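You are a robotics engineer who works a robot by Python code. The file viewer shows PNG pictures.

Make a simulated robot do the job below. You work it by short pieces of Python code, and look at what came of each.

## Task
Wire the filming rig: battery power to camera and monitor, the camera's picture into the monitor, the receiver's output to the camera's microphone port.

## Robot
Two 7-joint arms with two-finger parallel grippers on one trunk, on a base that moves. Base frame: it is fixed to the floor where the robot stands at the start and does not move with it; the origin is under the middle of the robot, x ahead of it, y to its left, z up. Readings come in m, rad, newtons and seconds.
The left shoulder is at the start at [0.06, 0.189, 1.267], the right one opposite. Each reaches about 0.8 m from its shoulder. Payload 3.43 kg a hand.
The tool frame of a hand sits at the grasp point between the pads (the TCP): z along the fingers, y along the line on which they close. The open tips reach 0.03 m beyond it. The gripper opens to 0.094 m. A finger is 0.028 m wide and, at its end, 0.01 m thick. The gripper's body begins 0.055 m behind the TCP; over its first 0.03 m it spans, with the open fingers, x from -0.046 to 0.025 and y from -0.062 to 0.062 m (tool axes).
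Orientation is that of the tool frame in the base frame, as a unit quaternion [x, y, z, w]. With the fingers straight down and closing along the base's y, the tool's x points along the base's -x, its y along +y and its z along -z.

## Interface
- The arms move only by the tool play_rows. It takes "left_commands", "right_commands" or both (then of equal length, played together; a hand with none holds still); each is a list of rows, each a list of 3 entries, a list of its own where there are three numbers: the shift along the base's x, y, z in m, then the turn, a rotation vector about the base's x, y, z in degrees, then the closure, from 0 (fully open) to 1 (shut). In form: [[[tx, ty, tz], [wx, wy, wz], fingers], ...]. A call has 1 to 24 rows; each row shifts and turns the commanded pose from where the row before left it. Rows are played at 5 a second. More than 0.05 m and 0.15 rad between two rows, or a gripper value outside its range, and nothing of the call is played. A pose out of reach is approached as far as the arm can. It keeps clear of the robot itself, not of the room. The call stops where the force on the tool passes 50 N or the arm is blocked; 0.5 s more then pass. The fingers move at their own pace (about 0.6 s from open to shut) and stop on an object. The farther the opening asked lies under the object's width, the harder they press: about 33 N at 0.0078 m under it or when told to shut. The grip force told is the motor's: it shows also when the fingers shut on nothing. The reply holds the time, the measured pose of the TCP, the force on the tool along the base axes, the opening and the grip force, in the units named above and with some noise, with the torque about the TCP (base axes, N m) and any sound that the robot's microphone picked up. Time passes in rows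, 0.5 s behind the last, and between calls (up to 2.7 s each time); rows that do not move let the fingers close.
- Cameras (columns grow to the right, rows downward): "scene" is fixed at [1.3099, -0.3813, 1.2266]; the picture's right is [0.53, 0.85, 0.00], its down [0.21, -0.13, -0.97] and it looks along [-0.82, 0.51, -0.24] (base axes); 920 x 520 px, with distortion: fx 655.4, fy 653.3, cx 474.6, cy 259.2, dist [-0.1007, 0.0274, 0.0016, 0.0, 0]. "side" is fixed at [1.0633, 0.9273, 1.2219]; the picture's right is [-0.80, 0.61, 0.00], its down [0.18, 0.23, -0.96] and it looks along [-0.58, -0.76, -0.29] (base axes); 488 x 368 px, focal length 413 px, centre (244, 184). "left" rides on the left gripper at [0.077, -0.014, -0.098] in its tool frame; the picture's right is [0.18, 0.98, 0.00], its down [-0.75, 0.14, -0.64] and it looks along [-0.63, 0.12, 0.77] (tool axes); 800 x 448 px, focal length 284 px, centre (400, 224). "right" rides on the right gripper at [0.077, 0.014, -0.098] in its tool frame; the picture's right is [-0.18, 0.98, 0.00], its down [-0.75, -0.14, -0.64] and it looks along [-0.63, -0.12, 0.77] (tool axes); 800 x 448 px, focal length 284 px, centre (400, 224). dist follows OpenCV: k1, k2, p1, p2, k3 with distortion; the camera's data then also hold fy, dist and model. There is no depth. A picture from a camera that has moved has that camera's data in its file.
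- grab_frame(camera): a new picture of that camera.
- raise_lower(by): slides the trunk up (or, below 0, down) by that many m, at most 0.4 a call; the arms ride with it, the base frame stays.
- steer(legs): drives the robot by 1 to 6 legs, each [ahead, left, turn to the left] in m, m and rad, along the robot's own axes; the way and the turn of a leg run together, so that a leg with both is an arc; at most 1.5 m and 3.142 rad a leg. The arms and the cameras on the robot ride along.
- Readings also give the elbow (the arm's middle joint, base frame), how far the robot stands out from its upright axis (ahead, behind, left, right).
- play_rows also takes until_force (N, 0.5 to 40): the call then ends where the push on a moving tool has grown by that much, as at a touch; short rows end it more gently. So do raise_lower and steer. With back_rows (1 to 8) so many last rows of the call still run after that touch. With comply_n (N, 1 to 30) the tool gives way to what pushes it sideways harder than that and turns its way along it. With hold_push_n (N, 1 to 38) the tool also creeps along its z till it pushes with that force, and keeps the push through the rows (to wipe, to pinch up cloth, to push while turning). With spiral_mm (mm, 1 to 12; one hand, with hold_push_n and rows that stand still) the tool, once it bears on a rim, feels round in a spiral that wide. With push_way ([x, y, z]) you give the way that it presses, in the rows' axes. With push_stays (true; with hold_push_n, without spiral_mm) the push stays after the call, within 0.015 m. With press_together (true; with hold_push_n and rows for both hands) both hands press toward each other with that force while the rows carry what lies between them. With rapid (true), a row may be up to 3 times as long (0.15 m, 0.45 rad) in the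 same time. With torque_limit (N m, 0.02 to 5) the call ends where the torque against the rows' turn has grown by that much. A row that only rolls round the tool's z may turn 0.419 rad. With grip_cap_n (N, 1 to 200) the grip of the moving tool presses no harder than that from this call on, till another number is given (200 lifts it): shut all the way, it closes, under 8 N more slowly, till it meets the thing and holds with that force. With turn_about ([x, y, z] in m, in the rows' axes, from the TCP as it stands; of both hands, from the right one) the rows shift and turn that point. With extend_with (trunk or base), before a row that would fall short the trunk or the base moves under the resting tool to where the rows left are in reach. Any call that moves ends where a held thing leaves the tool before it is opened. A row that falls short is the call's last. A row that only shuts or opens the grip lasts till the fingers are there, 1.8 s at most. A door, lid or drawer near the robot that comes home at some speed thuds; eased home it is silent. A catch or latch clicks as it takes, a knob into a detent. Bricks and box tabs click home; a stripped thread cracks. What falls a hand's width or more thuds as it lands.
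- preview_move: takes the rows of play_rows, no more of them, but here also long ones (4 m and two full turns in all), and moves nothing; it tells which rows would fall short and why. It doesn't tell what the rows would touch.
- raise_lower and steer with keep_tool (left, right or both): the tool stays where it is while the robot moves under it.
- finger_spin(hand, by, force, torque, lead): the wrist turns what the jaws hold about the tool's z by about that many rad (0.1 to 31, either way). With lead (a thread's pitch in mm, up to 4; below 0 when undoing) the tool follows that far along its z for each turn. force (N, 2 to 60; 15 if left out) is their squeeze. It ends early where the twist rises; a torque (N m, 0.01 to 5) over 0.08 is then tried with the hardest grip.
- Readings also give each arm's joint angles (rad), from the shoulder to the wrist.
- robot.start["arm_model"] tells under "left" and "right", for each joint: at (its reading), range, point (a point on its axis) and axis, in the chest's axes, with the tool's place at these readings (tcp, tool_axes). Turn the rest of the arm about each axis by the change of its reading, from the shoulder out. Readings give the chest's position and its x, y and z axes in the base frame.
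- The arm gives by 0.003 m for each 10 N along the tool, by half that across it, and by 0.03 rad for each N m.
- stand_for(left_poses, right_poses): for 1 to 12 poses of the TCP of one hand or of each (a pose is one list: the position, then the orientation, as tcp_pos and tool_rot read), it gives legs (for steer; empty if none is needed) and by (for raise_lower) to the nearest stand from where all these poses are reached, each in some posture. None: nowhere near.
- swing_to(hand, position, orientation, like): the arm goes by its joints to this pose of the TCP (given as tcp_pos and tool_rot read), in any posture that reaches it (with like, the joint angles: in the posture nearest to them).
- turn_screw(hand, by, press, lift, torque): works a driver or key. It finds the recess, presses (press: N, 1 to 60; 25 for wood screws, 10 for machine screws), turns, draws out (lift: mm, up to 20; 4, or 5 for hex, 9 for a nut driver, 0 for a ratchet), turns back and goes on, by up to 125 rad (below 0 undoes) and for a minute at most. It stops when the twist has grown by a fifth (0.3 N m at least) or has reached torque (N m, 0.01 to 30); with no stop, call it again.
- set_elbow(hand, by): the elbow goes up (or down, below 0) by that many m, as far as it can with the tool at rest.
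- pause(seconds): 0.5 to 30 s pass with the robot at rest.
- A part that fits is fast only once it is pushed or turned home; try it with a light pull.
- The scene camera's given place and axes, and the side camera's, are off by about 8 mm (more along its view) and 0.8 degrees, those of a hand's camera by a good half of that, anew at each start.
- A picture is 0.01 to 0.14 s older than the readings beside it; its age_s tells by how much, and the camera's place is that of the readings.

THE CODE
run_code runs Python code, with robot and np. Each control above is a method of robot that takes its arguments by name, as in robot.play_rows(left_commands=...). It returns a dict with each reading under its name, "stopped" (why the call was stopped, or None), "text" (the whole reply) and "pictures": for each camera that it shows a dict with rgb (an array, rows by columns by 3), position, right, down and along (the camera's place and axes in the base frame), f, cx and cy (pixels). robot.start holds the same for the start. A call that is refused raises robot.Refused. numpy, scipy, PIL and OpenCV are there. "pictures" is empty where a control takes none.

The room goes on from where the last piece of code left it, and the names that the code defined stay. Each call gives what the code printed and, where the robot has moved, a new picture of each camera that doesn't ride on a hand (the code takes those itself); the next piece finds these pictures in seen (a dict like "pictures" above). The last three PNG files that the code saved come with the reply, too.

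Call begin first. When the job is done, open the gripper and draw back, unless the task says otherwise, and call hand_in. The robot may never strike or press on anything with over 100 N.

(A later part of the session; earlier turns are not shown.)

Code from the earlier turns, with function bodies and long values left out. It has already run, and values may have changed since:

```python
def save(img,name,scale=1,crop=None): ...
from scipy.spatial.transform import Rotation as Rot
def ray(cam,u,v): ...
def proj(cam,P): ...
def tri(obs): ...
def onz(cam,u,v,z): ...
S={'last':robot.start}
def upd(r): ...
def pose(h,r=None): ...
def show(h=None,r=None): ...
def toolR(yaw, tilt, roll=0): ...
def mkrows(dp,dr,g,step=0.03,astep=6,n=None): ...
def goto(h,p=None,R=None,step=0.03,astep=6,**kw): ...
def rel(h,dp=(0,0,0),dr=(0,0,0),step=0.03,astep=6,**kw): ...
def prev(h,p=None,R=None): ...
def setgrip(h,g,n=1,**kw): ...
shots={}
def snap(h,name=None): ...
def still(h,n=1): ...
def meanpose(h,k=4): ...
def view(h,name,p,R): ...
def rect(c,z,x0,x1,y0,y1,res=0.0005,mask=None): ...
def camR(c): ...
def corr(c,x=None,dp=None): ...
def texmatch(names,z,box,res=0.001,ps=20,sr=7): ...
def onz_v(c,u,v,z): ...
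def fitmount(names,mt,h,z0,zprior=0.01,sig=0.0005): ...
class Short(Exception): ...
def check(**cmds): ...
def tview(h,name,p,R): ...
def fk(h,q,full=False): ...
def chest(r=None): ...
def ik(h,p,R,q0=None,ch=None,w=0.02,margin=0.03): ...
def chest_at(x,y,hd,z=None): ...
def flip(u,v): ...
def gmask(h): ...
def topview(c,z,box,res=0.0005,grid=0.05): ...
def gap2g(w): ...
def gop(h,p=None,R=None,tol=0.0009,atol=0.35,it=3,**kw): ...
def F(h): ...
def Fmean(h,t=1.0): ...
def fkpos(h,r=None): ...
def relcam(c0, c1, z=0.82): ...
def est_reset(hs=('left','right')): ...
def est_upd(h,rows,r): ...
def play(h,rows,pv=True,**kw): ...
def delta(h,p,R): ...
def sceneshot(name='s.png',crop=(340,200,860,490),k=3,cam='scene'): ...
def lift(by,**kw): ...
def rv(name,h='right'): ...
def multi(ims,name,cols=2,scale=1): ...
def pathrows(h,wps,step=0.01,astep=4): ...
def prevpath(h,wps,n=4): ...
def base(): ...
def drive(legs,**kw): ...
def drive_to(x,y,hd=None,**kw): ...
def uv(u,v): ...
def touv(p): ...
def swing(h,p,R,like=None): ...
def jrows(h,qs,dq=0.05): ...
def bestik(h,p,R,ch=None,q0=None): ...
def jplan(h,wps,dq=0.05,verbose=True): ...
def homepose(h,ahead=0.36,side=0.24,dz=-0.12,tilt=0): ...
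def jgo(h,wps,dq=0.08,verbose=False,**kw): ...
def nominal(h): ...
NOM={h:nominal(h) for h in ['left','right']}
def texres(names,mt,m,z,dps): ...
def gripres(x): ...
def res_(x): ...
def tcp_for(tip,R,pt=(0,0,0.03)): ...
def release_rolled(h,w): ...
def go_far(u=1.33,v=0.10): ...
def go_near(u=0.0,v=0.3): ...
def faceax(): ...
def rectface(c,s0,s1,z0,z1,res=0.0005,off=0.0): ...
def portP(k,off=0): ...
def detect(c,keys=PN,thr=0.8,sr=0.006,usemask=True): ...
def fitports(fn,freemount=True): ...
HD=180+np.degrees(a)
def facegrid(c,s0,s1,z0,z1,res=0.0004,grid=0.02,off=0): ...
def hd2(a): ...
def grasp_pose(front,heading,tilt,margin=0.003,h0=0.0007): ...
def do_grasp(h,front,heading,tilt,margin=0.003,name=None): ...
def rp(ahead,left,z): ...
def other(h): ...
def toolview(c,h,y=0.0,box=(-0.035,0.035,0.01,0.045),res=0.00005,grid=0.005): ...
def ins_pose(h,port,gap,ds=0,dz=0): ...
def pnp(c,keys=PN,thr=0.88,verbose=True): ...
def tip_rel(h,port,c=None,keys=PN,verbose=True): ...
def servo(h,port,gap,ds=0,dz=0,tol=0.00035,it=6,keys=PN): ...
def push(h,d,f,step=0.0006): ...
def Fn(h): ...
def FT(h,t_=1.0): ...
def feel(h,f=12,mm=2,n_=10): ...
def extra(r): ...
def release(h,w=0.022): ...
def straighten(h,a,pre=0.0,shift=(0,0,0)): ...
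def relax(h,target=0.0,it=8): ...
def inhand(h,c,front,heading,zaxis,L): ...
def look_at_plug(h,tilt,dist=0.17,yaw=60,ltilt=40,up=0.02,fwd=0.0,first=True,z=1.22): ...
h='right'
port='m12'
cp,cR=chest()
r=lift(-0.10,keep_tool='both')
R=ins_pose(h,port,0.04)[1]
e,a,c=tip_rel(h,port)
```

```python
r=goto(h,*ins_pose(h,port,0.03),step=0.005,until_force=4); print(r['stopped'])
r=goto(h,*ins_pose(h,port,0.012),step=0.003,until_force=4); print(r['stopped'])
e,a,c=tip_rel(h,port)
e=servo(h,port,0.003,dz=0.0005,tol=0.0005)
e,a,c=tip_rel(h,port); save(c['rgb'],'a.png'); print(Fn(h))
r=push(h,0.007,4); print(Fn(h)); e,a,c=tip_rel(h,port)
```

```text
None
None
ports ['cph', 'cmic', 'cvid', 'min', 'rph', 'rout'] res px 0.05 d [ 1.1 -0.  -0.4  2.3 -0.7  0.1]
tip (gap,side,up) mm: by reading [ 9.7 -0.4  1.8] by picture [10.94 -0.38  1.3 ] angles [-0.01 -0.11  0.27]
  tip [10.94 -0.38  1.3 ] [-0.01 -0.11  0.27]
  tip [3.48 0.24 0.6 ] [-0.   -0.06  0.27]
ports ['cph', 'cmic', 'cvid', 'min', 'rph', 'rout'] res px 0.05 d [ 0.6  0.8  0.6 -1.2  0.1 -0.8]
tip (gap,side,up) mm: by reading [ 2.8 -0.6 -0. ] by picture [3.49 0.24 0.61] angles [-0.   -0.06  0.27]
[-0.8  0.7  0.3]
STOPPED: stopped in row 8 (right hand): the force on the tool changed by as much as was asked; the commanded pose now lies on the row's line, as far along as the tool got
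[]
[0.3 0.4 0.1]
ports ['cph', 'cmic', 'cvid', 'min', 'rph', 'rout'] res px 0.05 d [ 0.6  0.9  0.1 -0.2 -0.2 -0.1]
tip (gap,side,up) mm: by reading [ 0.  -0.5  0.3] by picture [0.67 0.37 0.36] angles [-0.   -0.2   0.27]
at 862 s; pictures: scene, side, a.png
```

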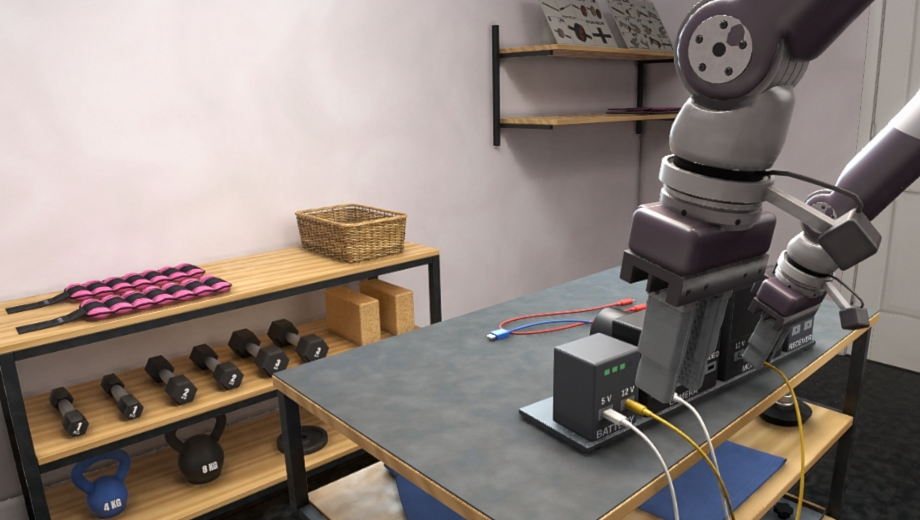

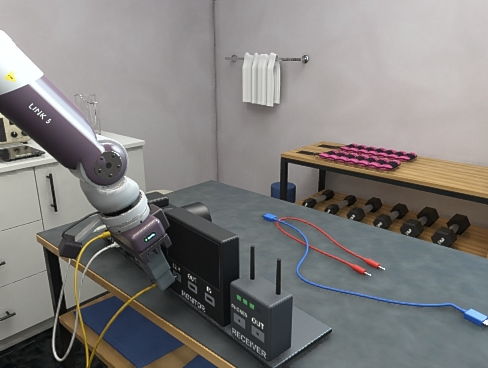

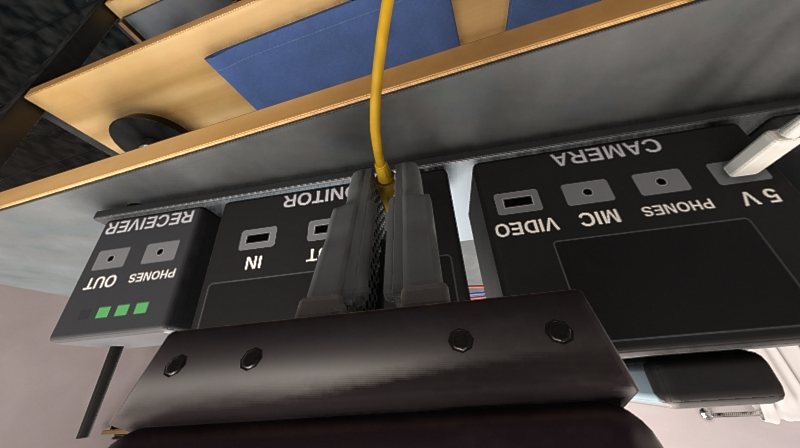

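```python
r=feel(h,9,2); e,a,c=tip_rel(h,port); save(c['rgb'],'a.png'); show(h)
```

```text
STOPPED: stopped in row 10 (right hand): it sank and bears again, or is held from two sides; the commanded pose is now the measured one
['heard: snap', 'stopped in row 10 (right hand): it sank and bears again, or is held from two sides; the commanded pose is now the measured one'] [ 0.8 -1.5 -1.3] 0.0095
ports ['cph', 'cmic', 'cvid', 'min', 'rph', 'rout'] res px 0.04 d [ 1.  -0.5  0.5  0.3 -0.  -0. ]
tip (gap,side,up) mm: by reading [-9.1  0.7 -0.7] by picture [-8.11  0.13 -0.14] angles [ 1.15 -1.5   0.08]
right p [0.8121 0.3716 0.8925] q [ 0.984  0.039 -0.175 -0.004] F [0.9, -1.4, -1.3] T [0.0, -0.04, 0.05] gap 0.0095 gf 32.5 j [-0.019, 1.028, 0.127, 1.234, -0.058, 0.401, 0.059]
at 873 s; pictures: scene, side, a.png
```

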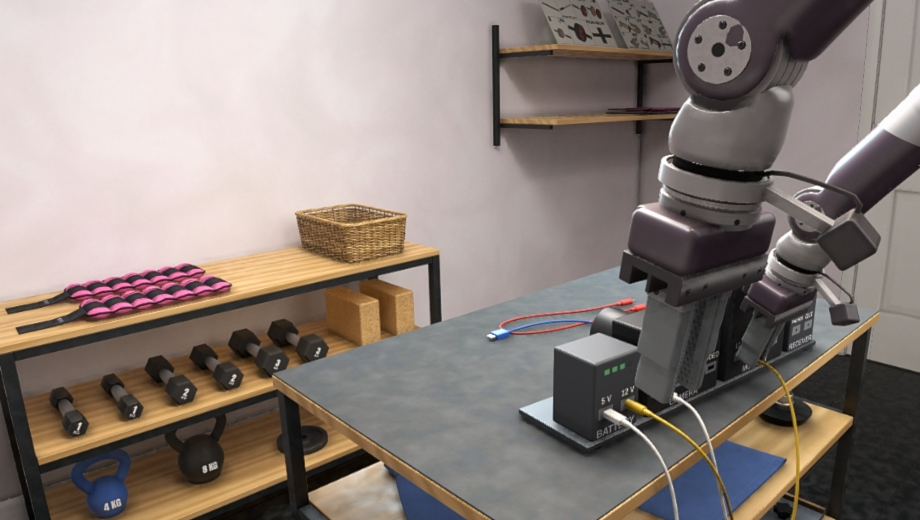

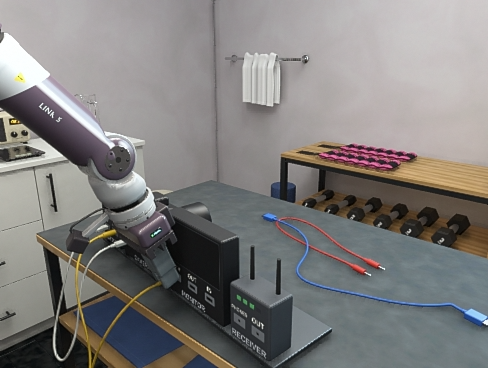

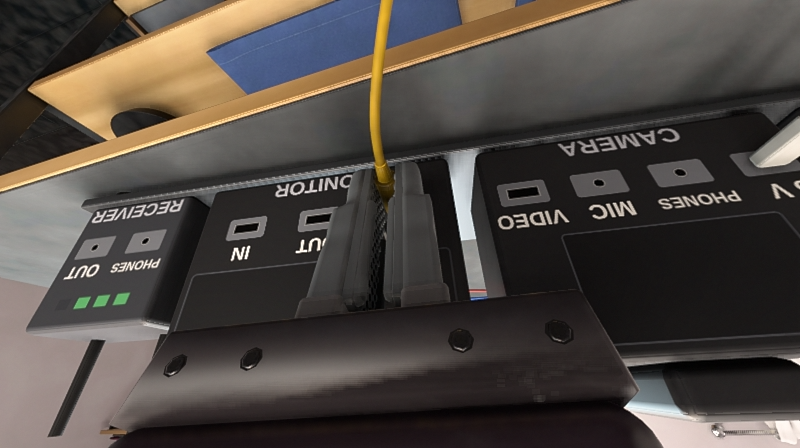

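```python
r=straighten(h,a,pre=0.3); print(Fn(h)); e,a,c=tip_rel(h,port)
r=push(h,0.007,10,step=0.0005); print(extra(r),Fn(h)); e,a,c=tip_rel(h,port)
relax(h); e,a,c=tip_rel(h,port)
relax(h,-3); e,a,c=tip_rel(h,port)
relax(h); e,a,c=tip_rel(h,port)
```

```text
[2.2 2.2 2.6]
ports ['cph', 'cmic', 'cvid', 'min', 'rph', 'rout'] res px 0.05 d [ 0.9  1.6 -0.6  2.2 -0.8 -0.1]
tip (gap,side,up) mm: by reading [-9.2 -1.7  0.7] by picture [-8.16  0.08 -0.05] angles [-0.16  0.51  0.03]
STOPPED: stopped in row 14 (right hand): the force on the tool changed by as much as was asked; the commanded pose now lies on the row's line, as far along as the tool got
[]
["stopped in row 14 (right hand): the force on the tool changed by as much as was asked; the commanded pose now lies on the row's line, as far along as the tool got"] [3.2 0.1 0.9]
ports ['cph', 'cmic', 'cvid', 'min', 'rph', 'rout'] res px 0.04 d [ 0.3  0.2  0.3  1.6  0.2 -0.4]
tip (gap,side,up) mm: by reading [-9.7 -0.3 -0.4] by picture [-9.45  0.11 -0.03] angles [ 0.15 -0.1   0.06]
relaxed [-0.6  0.1  0.4] 2
ports ['cph', 'cmic', 'cvid', 'min', 'rph', 'rout'] res px 0.05 d [ 1.7  0.   0.3 -0.7 -0.5  0.1]
tip (gap,side,up) mm: by reading [-11.1   0.3  -0.2] by picture [-9.41  0.12  0.04] angles [-0.31  0.5   0.  ]
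relaxed [-2.4 -0.3  0.4] 5
ports ['cph', 'cmic', 'cvid', 'min', 'rph', 'rout'] res px 0.06 d [0.8 0.7 0.6 0.6 0.1 0.6]
tip (gap,side,up) mm: by reading [-10.2  -0.5  -0.6] by picture [-9.35  0.12  0.06] angles [-0.32  0.68  0.02]
relaxed [-0.9 -0.2  0.5] 1
ports ['cph', 'cmic', 'cvid', 'min', 'rph', 'rout'] res px 0.05 d [0.8 0.7 0.5 0.6 0.1 0.6]
tip (gap,side,up) mm: by reading [-10.2  -0.5  -0.5] by picture [-9.35  0.12  0.06] angles [-0.32  0.67  0.02]
at 887 s; pictures: scene, side
```

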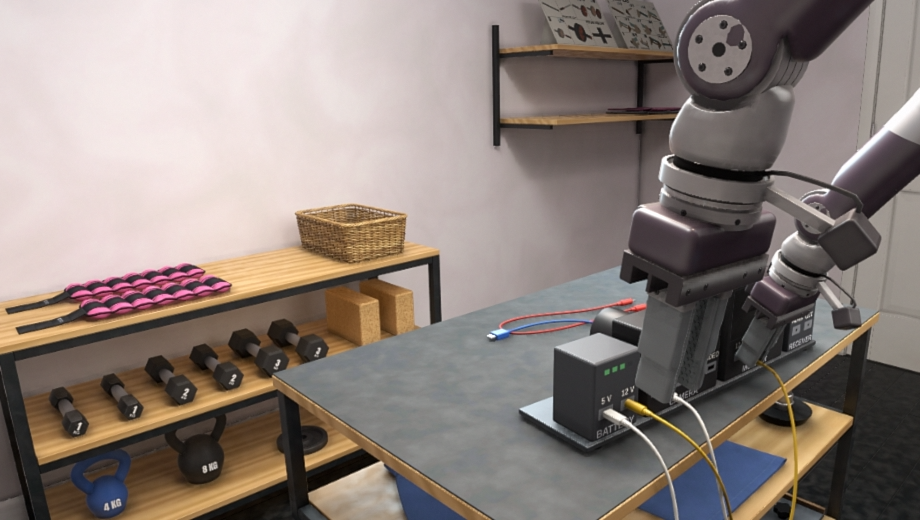

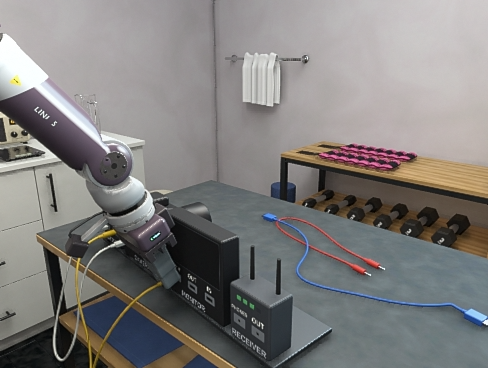

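```python
release(h)
r=rel(h,[0.02,0,0.04],step=0.02)
c=snap(h); save(c['rgb'],'a.png'); sceneshot('b.png',(560,300,860,480),4)
```

```text
[] [-0.3  0.7 -0.4] 0.0218
[]
[]
at 892 s; pictures: scene, side, a.png, b.png
```

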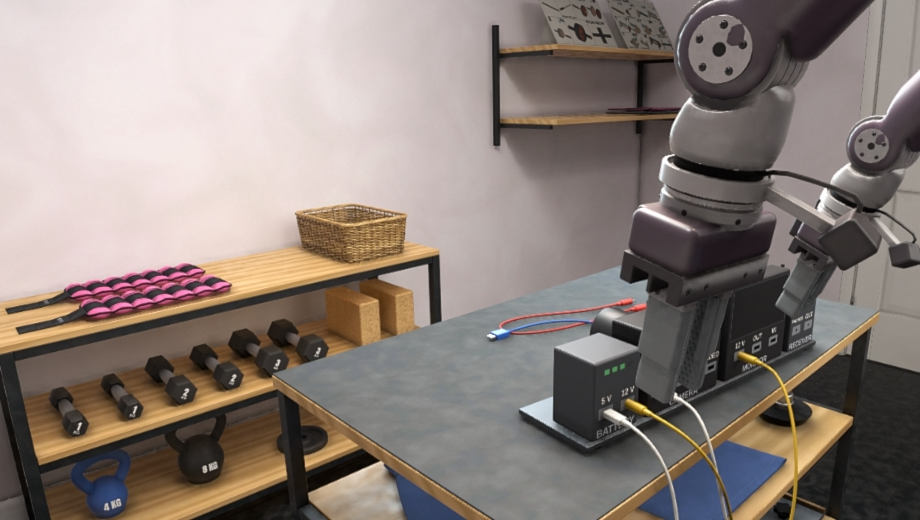

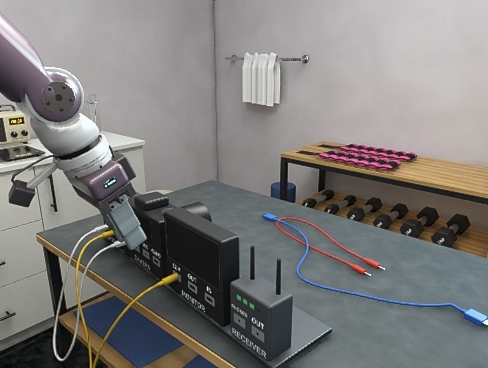

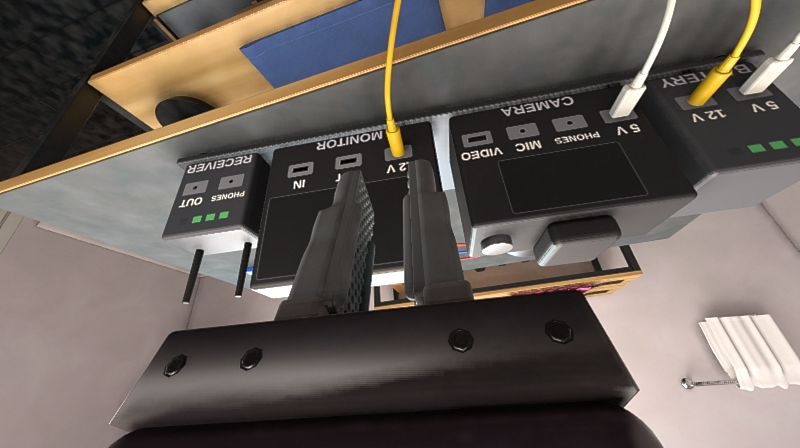

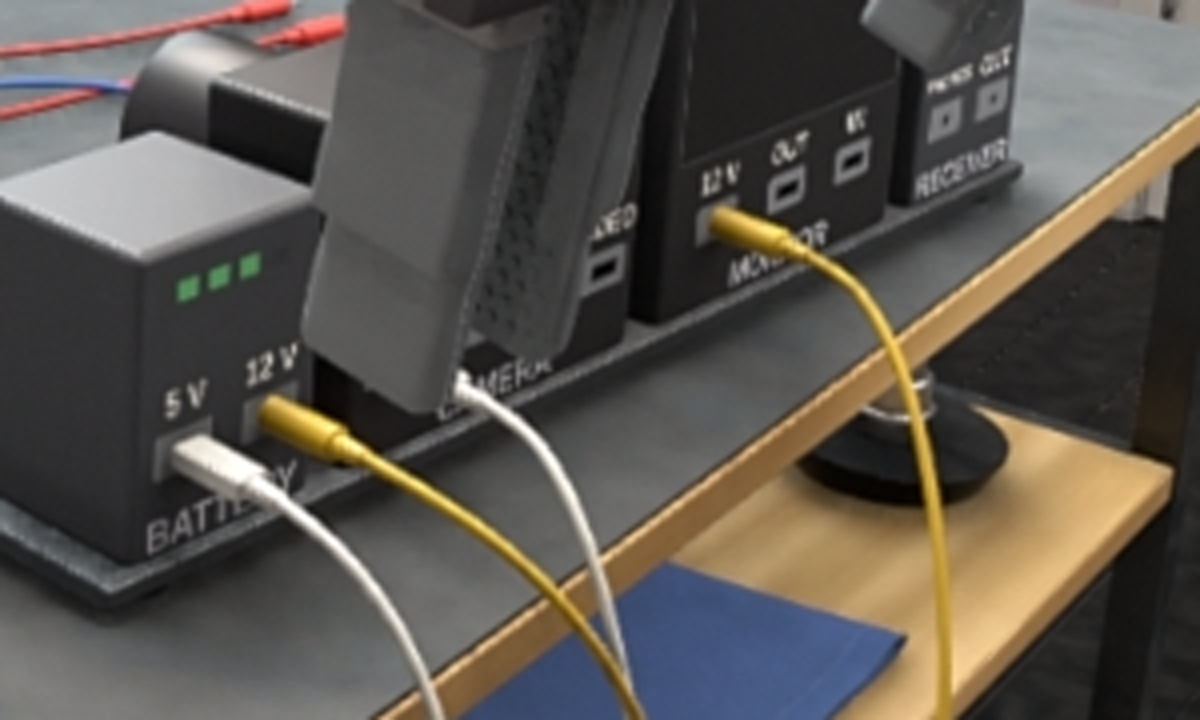

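```python
lift(0.10)
for h_ in ('left','right'):
    jgo(h_,[homepose(h_)],dq=0.06); setgrip(h_,gap2g(0.038))
print(touv((0.44,0.45)))
go_near(0.0,0.36); show('left'); show('right'); print(chest()[0])
```

```text
(np.float64(0.5177800086364173), np.float64(0.35777627458576905))
base [ 1.315   0.2071 -2.95  ] stands [0.412, 0.257, 0.291, 0.285]
base [ 1.0717  1.4779 -1.395 ] stands [0.41, 0.263, 0.29, 0.286]
base [-0.0871  1.2809  0.219 ] stands [0.41, 0.265, 0.29, 0.286]
base [-0.2838  1.2243  0.195 ] stands [0.411, 0.26, 0.29, 0.286]
base [-0.103   0.3378  0.195 ] stands [0.41, 0.261, 0.291, 0.285]
base [-0.0726  0.3482  0.193 ] stands [0.412, 0.262, 0.29, 0.286]
left p [0.2375 0.6589 1.1255] q [-0.097  0.995 -0.002 -0.002] F [-0.5, 0.4, 0.3] T [0.03, -0.04, 0.02] gap 0.0379 gf 0.1 j [0.176, 0.113, 0.328, 2.07, 0.005, 0.634, -0.178]
right p [0.3338 0.1895 1.1224] q [-0.095  0.995 -0.002 -0.001] F [-0.2, 0.2, 0.4] T [0.02, 0.0, -0.02] gap 0.0377 gf 0.2 j [0.161, 0.159, 0.265, 2.108, -0.005, 0.607, -0.154]
[-0.0663  0.3538  1.2436]
at 931 s; pictures: scene, side
```

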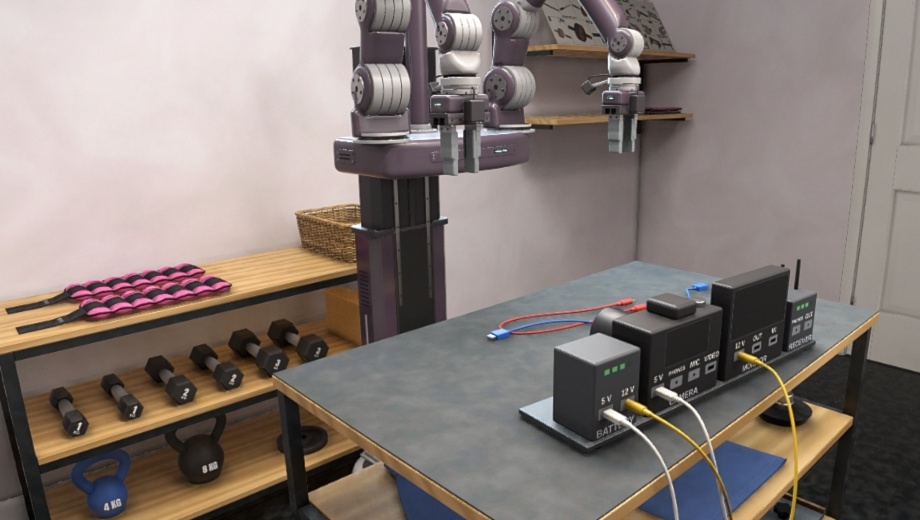

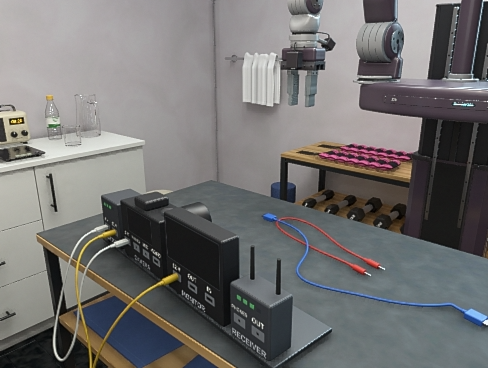

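```python
r=jgo('right',[(np.array([0.44,0.17,1.0]),toolR(-50,0)),(np.array([0.435,0.17,0.90]),toolR(-90,0))],dq=0.07,verbose=True)
r=jgo('left',[(np.array([0.44,0.70,1.0]),toolR(50,0)),(np.array([0.45,0.73,0.90]),toolR(90,0))],dq=0.07,verbose=True)
upd(robot.pause(seconds=0.6))
c2=snap('right','b2a'); c1=snap('left','b1a')
multi([c2['rgb'],c1['rgb']],'a.png',2,1)
save(topview(c2,0.8302,(0.39,0.48,0.15,0.27),res=0.00015,grid=0.01),'b.png')
save(topview(c1,0.8302,(0.40,0.50,0.64,0.76),res=0.00015,grid=0.01),'c.png')
```

```text
q [0.22 0.7  0.26 1.68 0.   0.49 0.85] 0.0 0.0
q [0.22 0.98 0.25 1.61 0.   0.3  1.54] 0.0 0.0
25 rows; min [0.3426 0.17   0.8988] max [0.4413 0.1886 1.1164]
q [0.11 0.99 0.14 1.22 0.   0.8  0.57] 0.0 0.0
q [0.15 1.31 0.1  0.96 0.   0.77 1.22] 0.0 0.0
23 rows; min [0.2567 0.6645 0.8983] max [0.4513 0.7299 1.121 ]
at 944 s; pictures: scene, side, a.png, b.png, c.png
```

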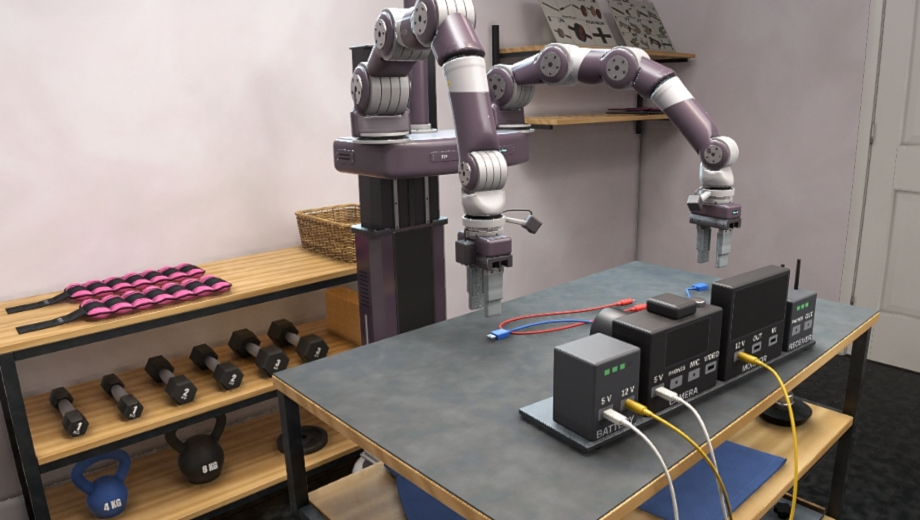

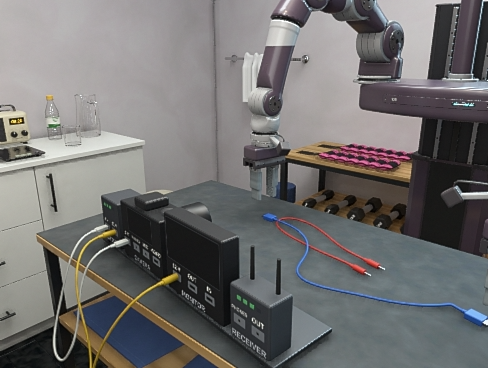

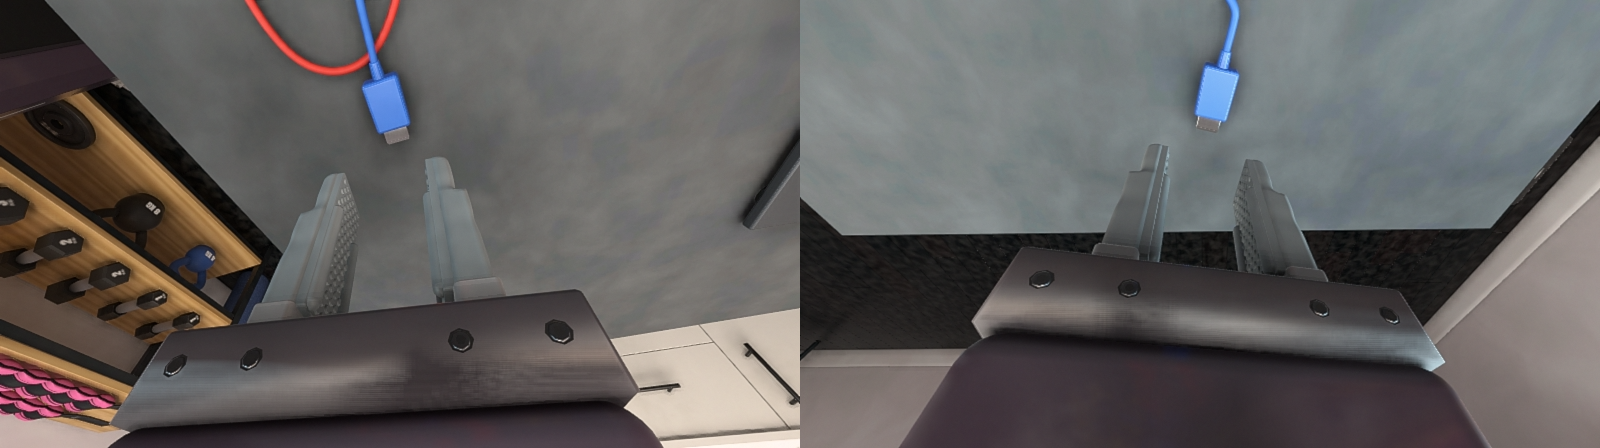

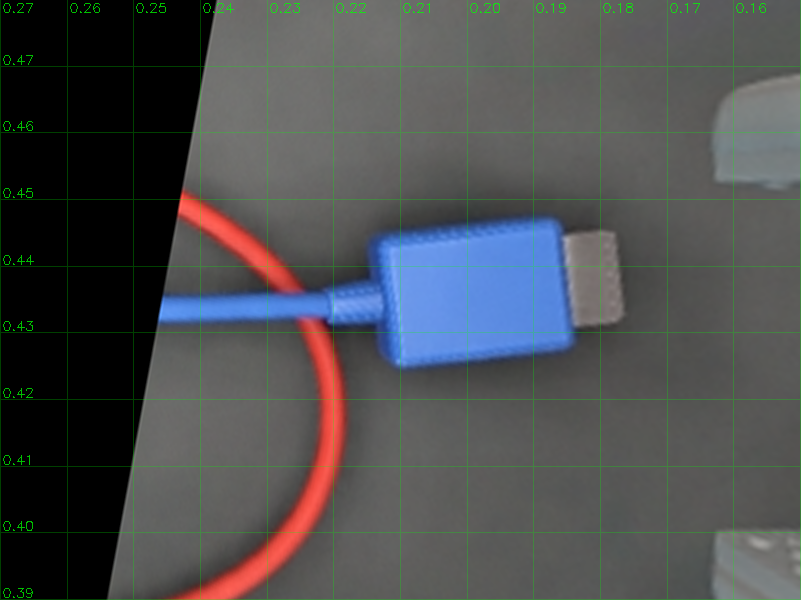

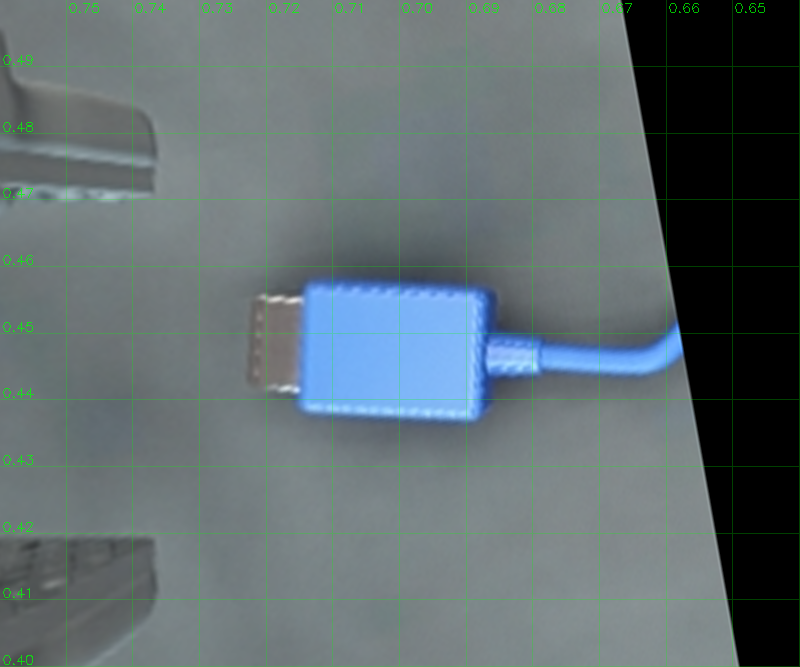

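```python
B2=((0.4376,0.1850),-84.2); B1=((0.448,0.7148),87.3)
for h_,B in (('right',B2),('left',B1)):
    p,R=grasp_pose(*B,22); print(bestik(h_,p,R))
    jgo(h_,[(p+[0,0,0.03],R)],dq=0.05,verbose=True); show(h_)
upd(robot.pause(seconds=0.6))
c2=snap('right','b2b'); c1=snap('left','b1b')
multi([c2['rgb'],c1['rgb']],'a.png',2,1)
save(topview(c2,0.8302,(0.41,0.47,0.16,0.24),res=0.0001,grid=0.01),'b.png')
save(topview(c1,0.8302,(0.42,0.48,0.66,0.74),res=0.0001,grid=0.01),'c.png')
```

```text
(array([-0.0717,  1.0042,  0.6133,  1.1783, -0.7843,  0.5507,  2.4528]), np.float64(2.337165908451086e-07), np.float64(1.601419899790431e-05))
q [-0.07  0.92  0.6   1.26 -0.76  0.56  2.43] 0.0 0.0
18 rows; min [0.4269 0.1736 0.8823] max [0.4373 0.2117 0.8983]
right p [0.4348 0.2133 0.884 ] q [ 0.658  0.728 -0.128  0.141] F [0.0, 0.3, 0.0] T [-0.04, 0.03, 0.02] gap 0.0377 gf 0.1 j [-0.073, 0.955, 0.499, 1.346, -0.787, 0.548, 2.457]
(array([-0.0711,  1.2807,  0.3516,  0.8917, -0.6528,  0.6544,  1.9327]), np.float64(1.9263483555497645e-07), np.float64(1.1355471429094029e-05))
q [-0.07  1.18  0.36  0.97 -0.65  0.66  1.92] 0.0 0.0
14 rows; min [0.4435 0.6869 0.8826] max [0.4487 0.7273 0.8985]
left p [0.4462 0.6886 0.8827] q [-0.678  0.71   0.131  0.139] F [-0.1, -0.4, -0.2] T [0.01, 0.01, 0.01] gap 0.0379 gf 0.0 j [-0.068, 1.194, 0.319, 1.018, -0.663, 0.646, 1.943]
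at 953 s; pictures: scene, side, a.png, b.png, c.png
```

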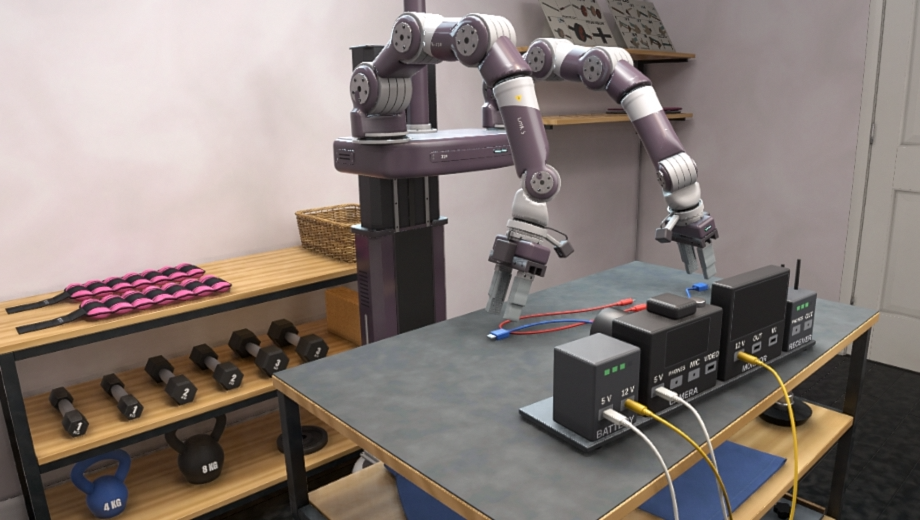

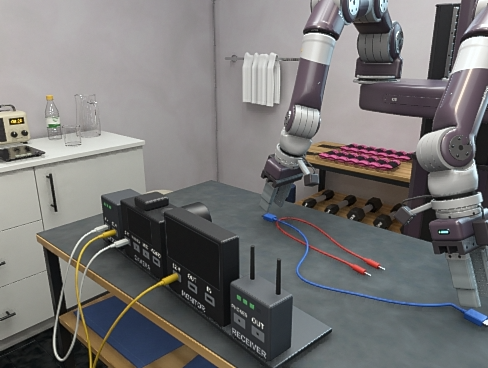

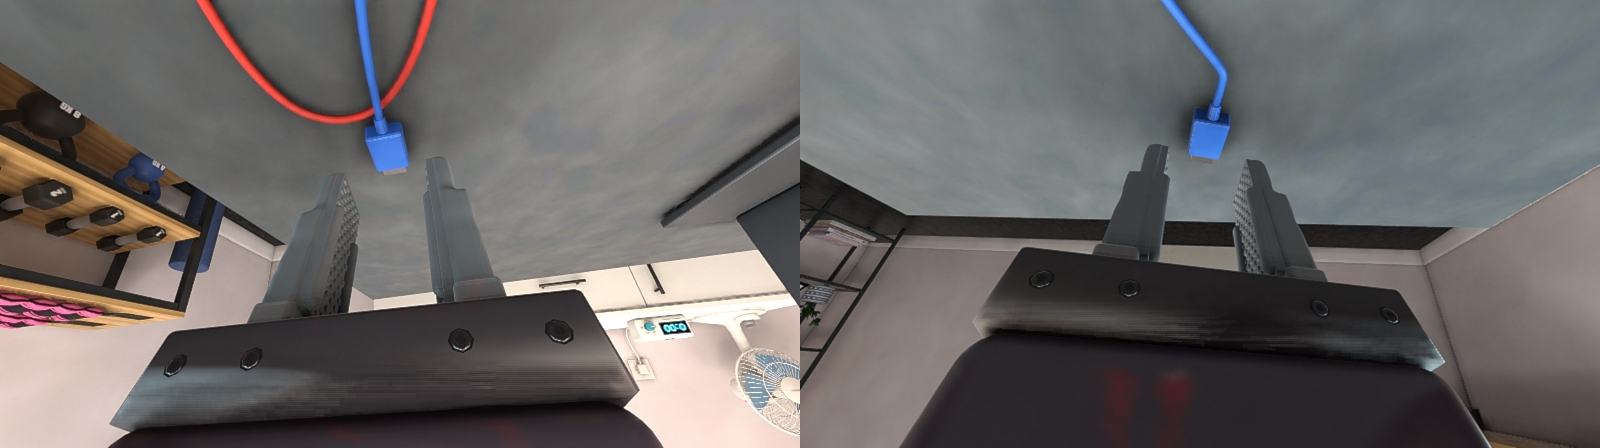

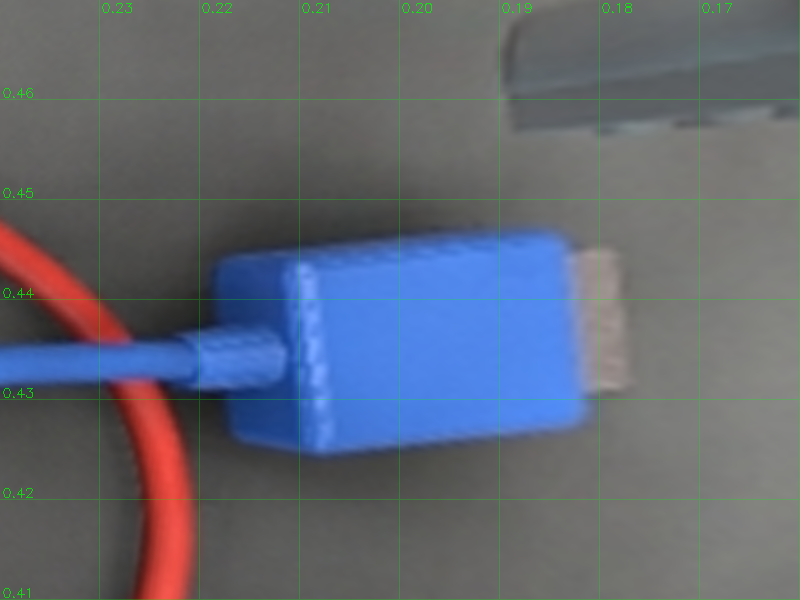

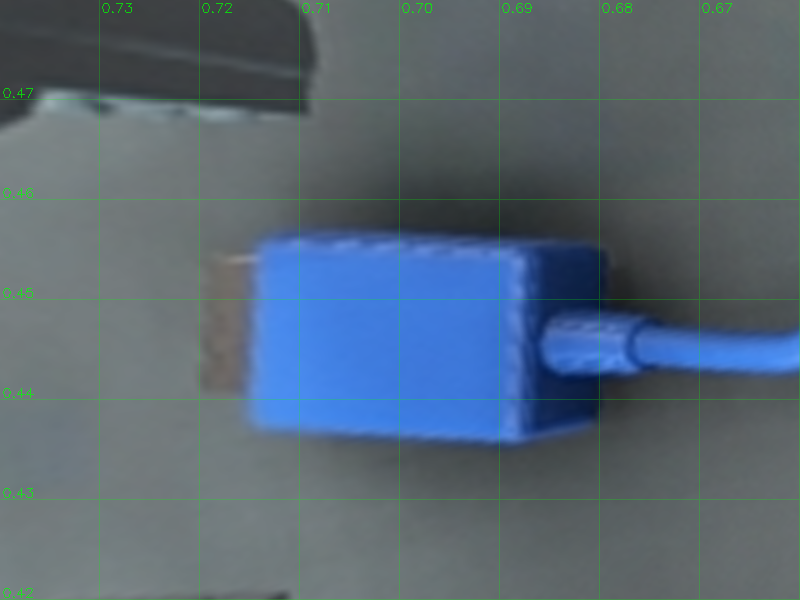

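```python
def snapavg(h,n=6,name=None):
    cs=[]
    for i in range(n):
        upd(robot.pause(seconds=0.5)); cs.append(snap(h))
    c=dict(cs[-1]); P=np.array([x['position'] for x in cs]); print('pos sd mm',np.round(P.std(0)*1000,2))
    for k in ('position','right','down','along'): c[k]=np.mean([np.array(x[k]) for x in cs],0)
    c['rgb']=np.mean([x['rgb'].astype('f4') for x in cs],0).round().astype('u1')
    st=dict(c['state']); st[h+'_tcp_pos']=np.mean([pose(h,x['state'])[0] for x in cs],0) if h+'_tcp_pos' in st else None
    c['state']=st
    if name: shots[name]=c
    return c
print([k for k in S['last'].keys()])
c2=snapavg('right',name='b2c'); c1=snapavg('left',name='b1c')
save(topview(c2,0.8302,(0.41,0.47,0.16,0.24),res=0.0001,grid=0.01),'b.png')
save(topview(c1,0.8302,(0.42,0.48,0.66,0.74),res=0.0001,grid=0.01),'c.png')
```

```text
['stopped', 'text', 'time_s', 'left_tcp_pos', 'left_tool_rot', 'left_force', 'left_mean force', 'left_ft_torque', 'left_finger_gap', 'left_grip_force', 'left_joint angles', 'left_elbow', 'right_tcp_pos', 'right_tool_rot', 'right_force', 'right_mean force', 'right_ft_torque', 'right_finger_gap', 'right_grip_force', 'right_joint angles', 'right_elbow', 'trunk travel left (down, up)', 'robot x, y, heading', 'stands out', 'chest position', 'chest axes', 'pictures']
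pos sd mm [0. 0. 0.]
pos sd mm [0. 0. 0.]
at 959 s; pictures: scene, side, b.png, c.png
```

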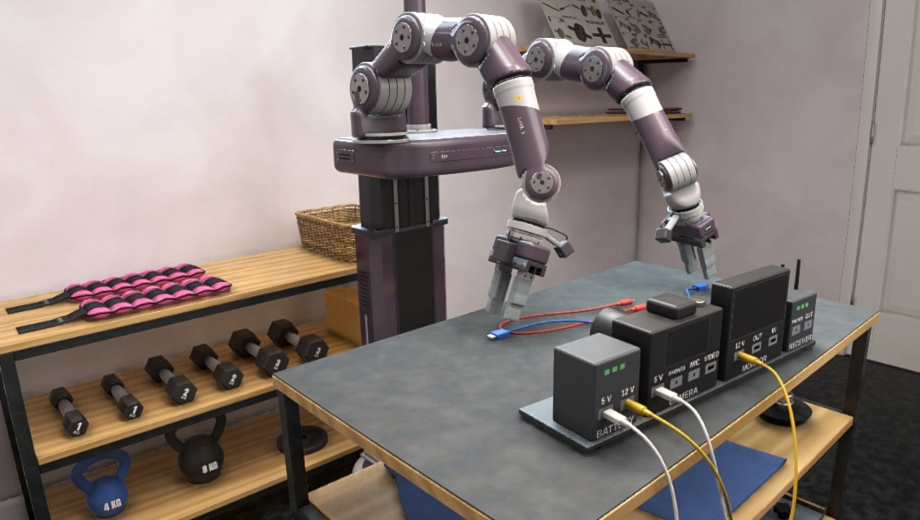

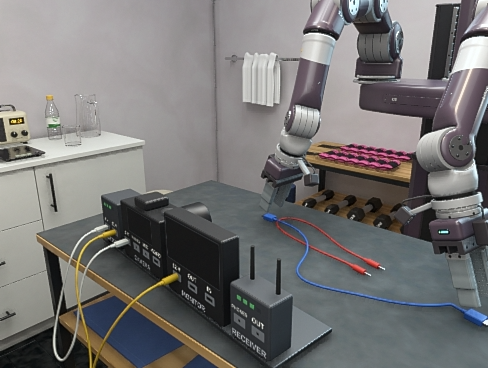

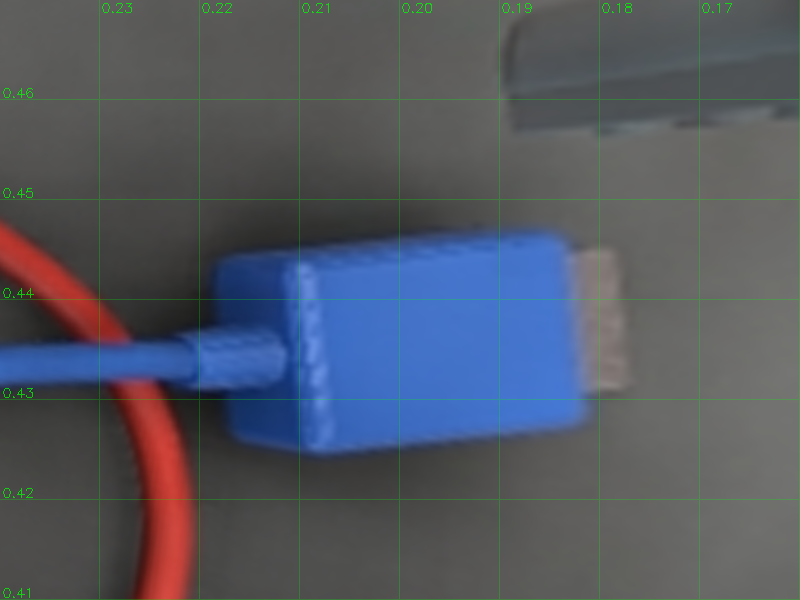

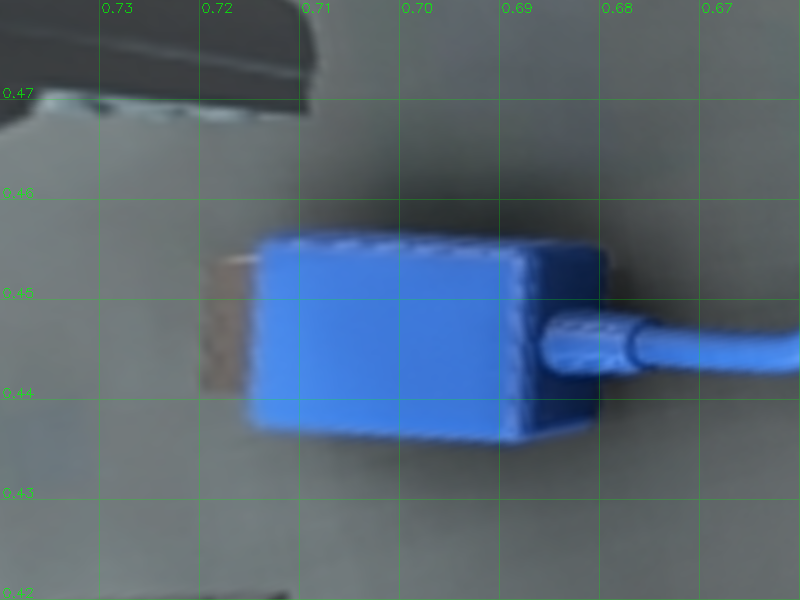

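```python
def snapavg(h,n=6,name=None):
    P=[];Q=[]
    for i in range(n):
        r=upd(robot.pause(seconds=0.5)); p,R=pose(h); P.append(p); Q.append(R.as_quat())
    p=np.mean(P,0); R=Rot.from_quat(Q).mean(); c=snap(h)
    print('tcp',p,'sd mm',np.round(np.std(P,0)*1000,2),'cam shift mm',np.round((p+R.apply(NOM[h]['position'])-c['position'])*1000,1))
    c['position']=p+R.apply(NOM[h]['position'])
    for k in ('right','down','along'): c[k]=R.apply(NOM[h][k])
    c['state']=dict(c['state']); c['state'][h+'_tcp_pos']=p; c['state'][h+'_tool_rot']=R.as_quat()
    if name: shots[name]=c
    return c
print(NOM['right'])
c2=snapavg('right',name='b2c'); c1=snapavg('left',name='b1c')
save(topview(c2,0.8302,(0.41,0.47,0.16,0.24),res=0.0001,grid=0.01),'b.png')
save(topview(c1,0.8302,(0.42,0.48,0.66,0.74),res=0.0001,grid=0.01),'c.png')
```

```text
{'position': array([ 0.0772,  0.0143, -0.0982]), 'right': array([-0.1837,  0.983 , -0.0004]), 'down': array([-0.7533, -0.141 , -0.6423]), 'along': array([-0.6315, -0.1175,  0.7665]), 'f': 284.1, 'cx': 400.0, 'cy': 224.0, 'hand': 'right'}
tcp [0.4335 0.213  0.8845] sd mm [0. 0. 0.] cam shift mm [-0.9  1.6 -1.4]
tcp [0.4461 0.6886 0.8827] sd mm [0.   0.   0.04] cam shift mm [-0.3 -0.4 -1.4]
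at 966 s; pictures: scene, side, b.png, c.png
```

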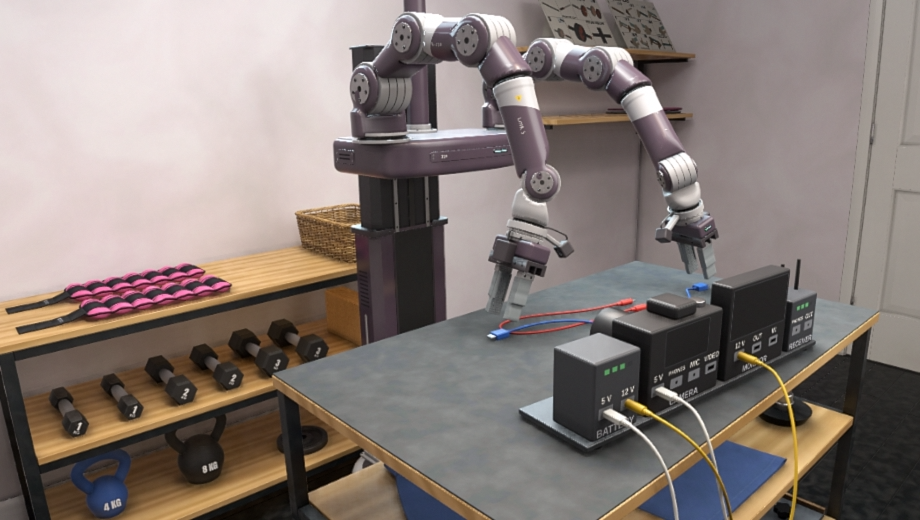

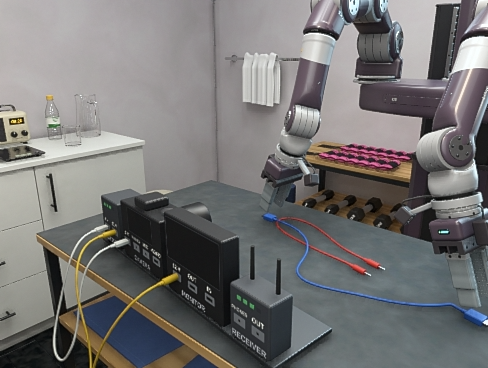

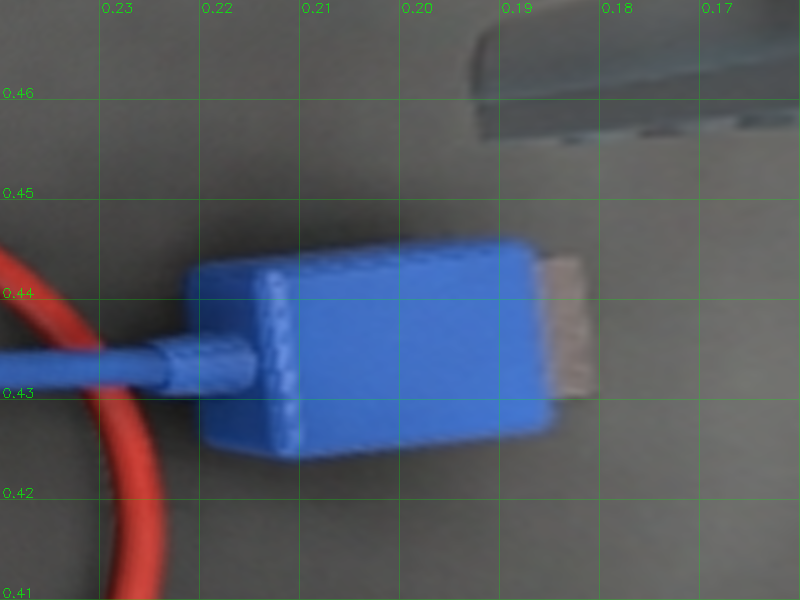

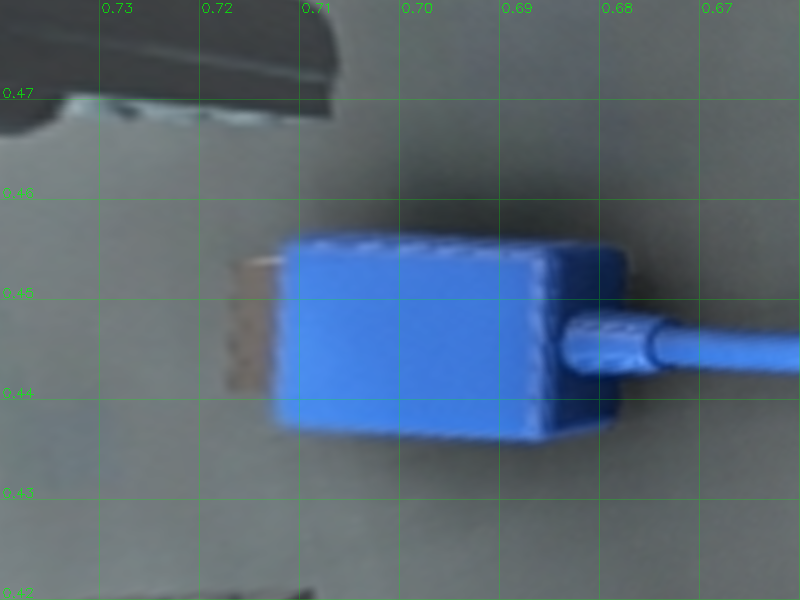

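```python
def touch(h,front,heading,tilt,margin=0.003):
    p,R=grasp_pose(front,heading,tilt,margin)
    goto(h,p+[0,0,0.02],R,step=0.01,astep=3); goto(h,p+[0,0,0.005],R,step=0.004)
    r=rel(h,[0,0,-0.009],step=0.0006,until_force=2.5); show(h); print('planned',p)
    print('F',Fmean(h,0.6)); return r['stopped']
def relview(h,tilt,z,c=None,box=(-0.04,0.02,-0.03,0.03)):
    # view in a frame: x forward from foremost fingertip corner, z from the table, given a touch by the rear corner
    c=dict(c or snap(h)); R=toolR(0,tilt)
    p=np.array([0,0,-0.0004+0.028*np.sin(np.radians(tilt))])-R.apply([-0.014,0,0.03])
    c['position']=p+R.apply(NOM[h]['position'])
    for k in ('right','down','along'): c[k]=R.apply(NOM[h][k])
    return topview(c,z,box,res=0.0001,grid=0.01)
print(touch('right',(0.437,0.1845),-84.2,22)); a_=relview('right',22,0.010)
print(touch('left',(0.447,0.714),87.3,22)); b_=relview('left',22,0.010)
multi([a_,b_],'a.png',2,1)
```

```text
STOPPED: stopped in row 15 (right hand): the force on the tool changed by as much as was asked; the commanded pose now lies on the row's line, as far along as the tool got
right p [0.4337 0.212  0.8524] q [ 0.659  0.728 -0.128  0.141] F [0.9, 0.1, -0.3] T [0.01, 0.01, 0.01] gap 0.0377 gf 0.1 j [-0.073, 1.044, 0.513, 1.267, -0.815, 0.531, 2.491]
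planned [0.4342 0.2116 0.8541]
F [ 0.2  0.1 -0.1]
stopped in row 15 (right hand): the force on the tool changed by as much as was asked; the commanded pose now lies on the row's line, as far along as the tool got
STOPPED: stopped in row 9 (left hand): the force on the tool changed by as much as was asked; the commanded pose now lies on the row's line, as far along as the tool got
left p [0.4464 0.6877 0.8531] q [-0.678  0.71   0.132  0.139] F [-0.4, 0.3, 0.9] T [-0.01, 0.01, -0.01] gap 0.0379 gf 0.0 j [-0.072, 1.283, 0.316, 0.948, -0.677, 0.634, 1.962]
planned [0.4457 0.6868 0.8541]
F [-0.9 -0.9 -0.2]
stopped in row 9 (left hand): the force on the tool changed by as much as was asked; the commanded pose now lies on the row's line, as far along as the tool got
at 976 s; pictures: scene, side, a.png
```

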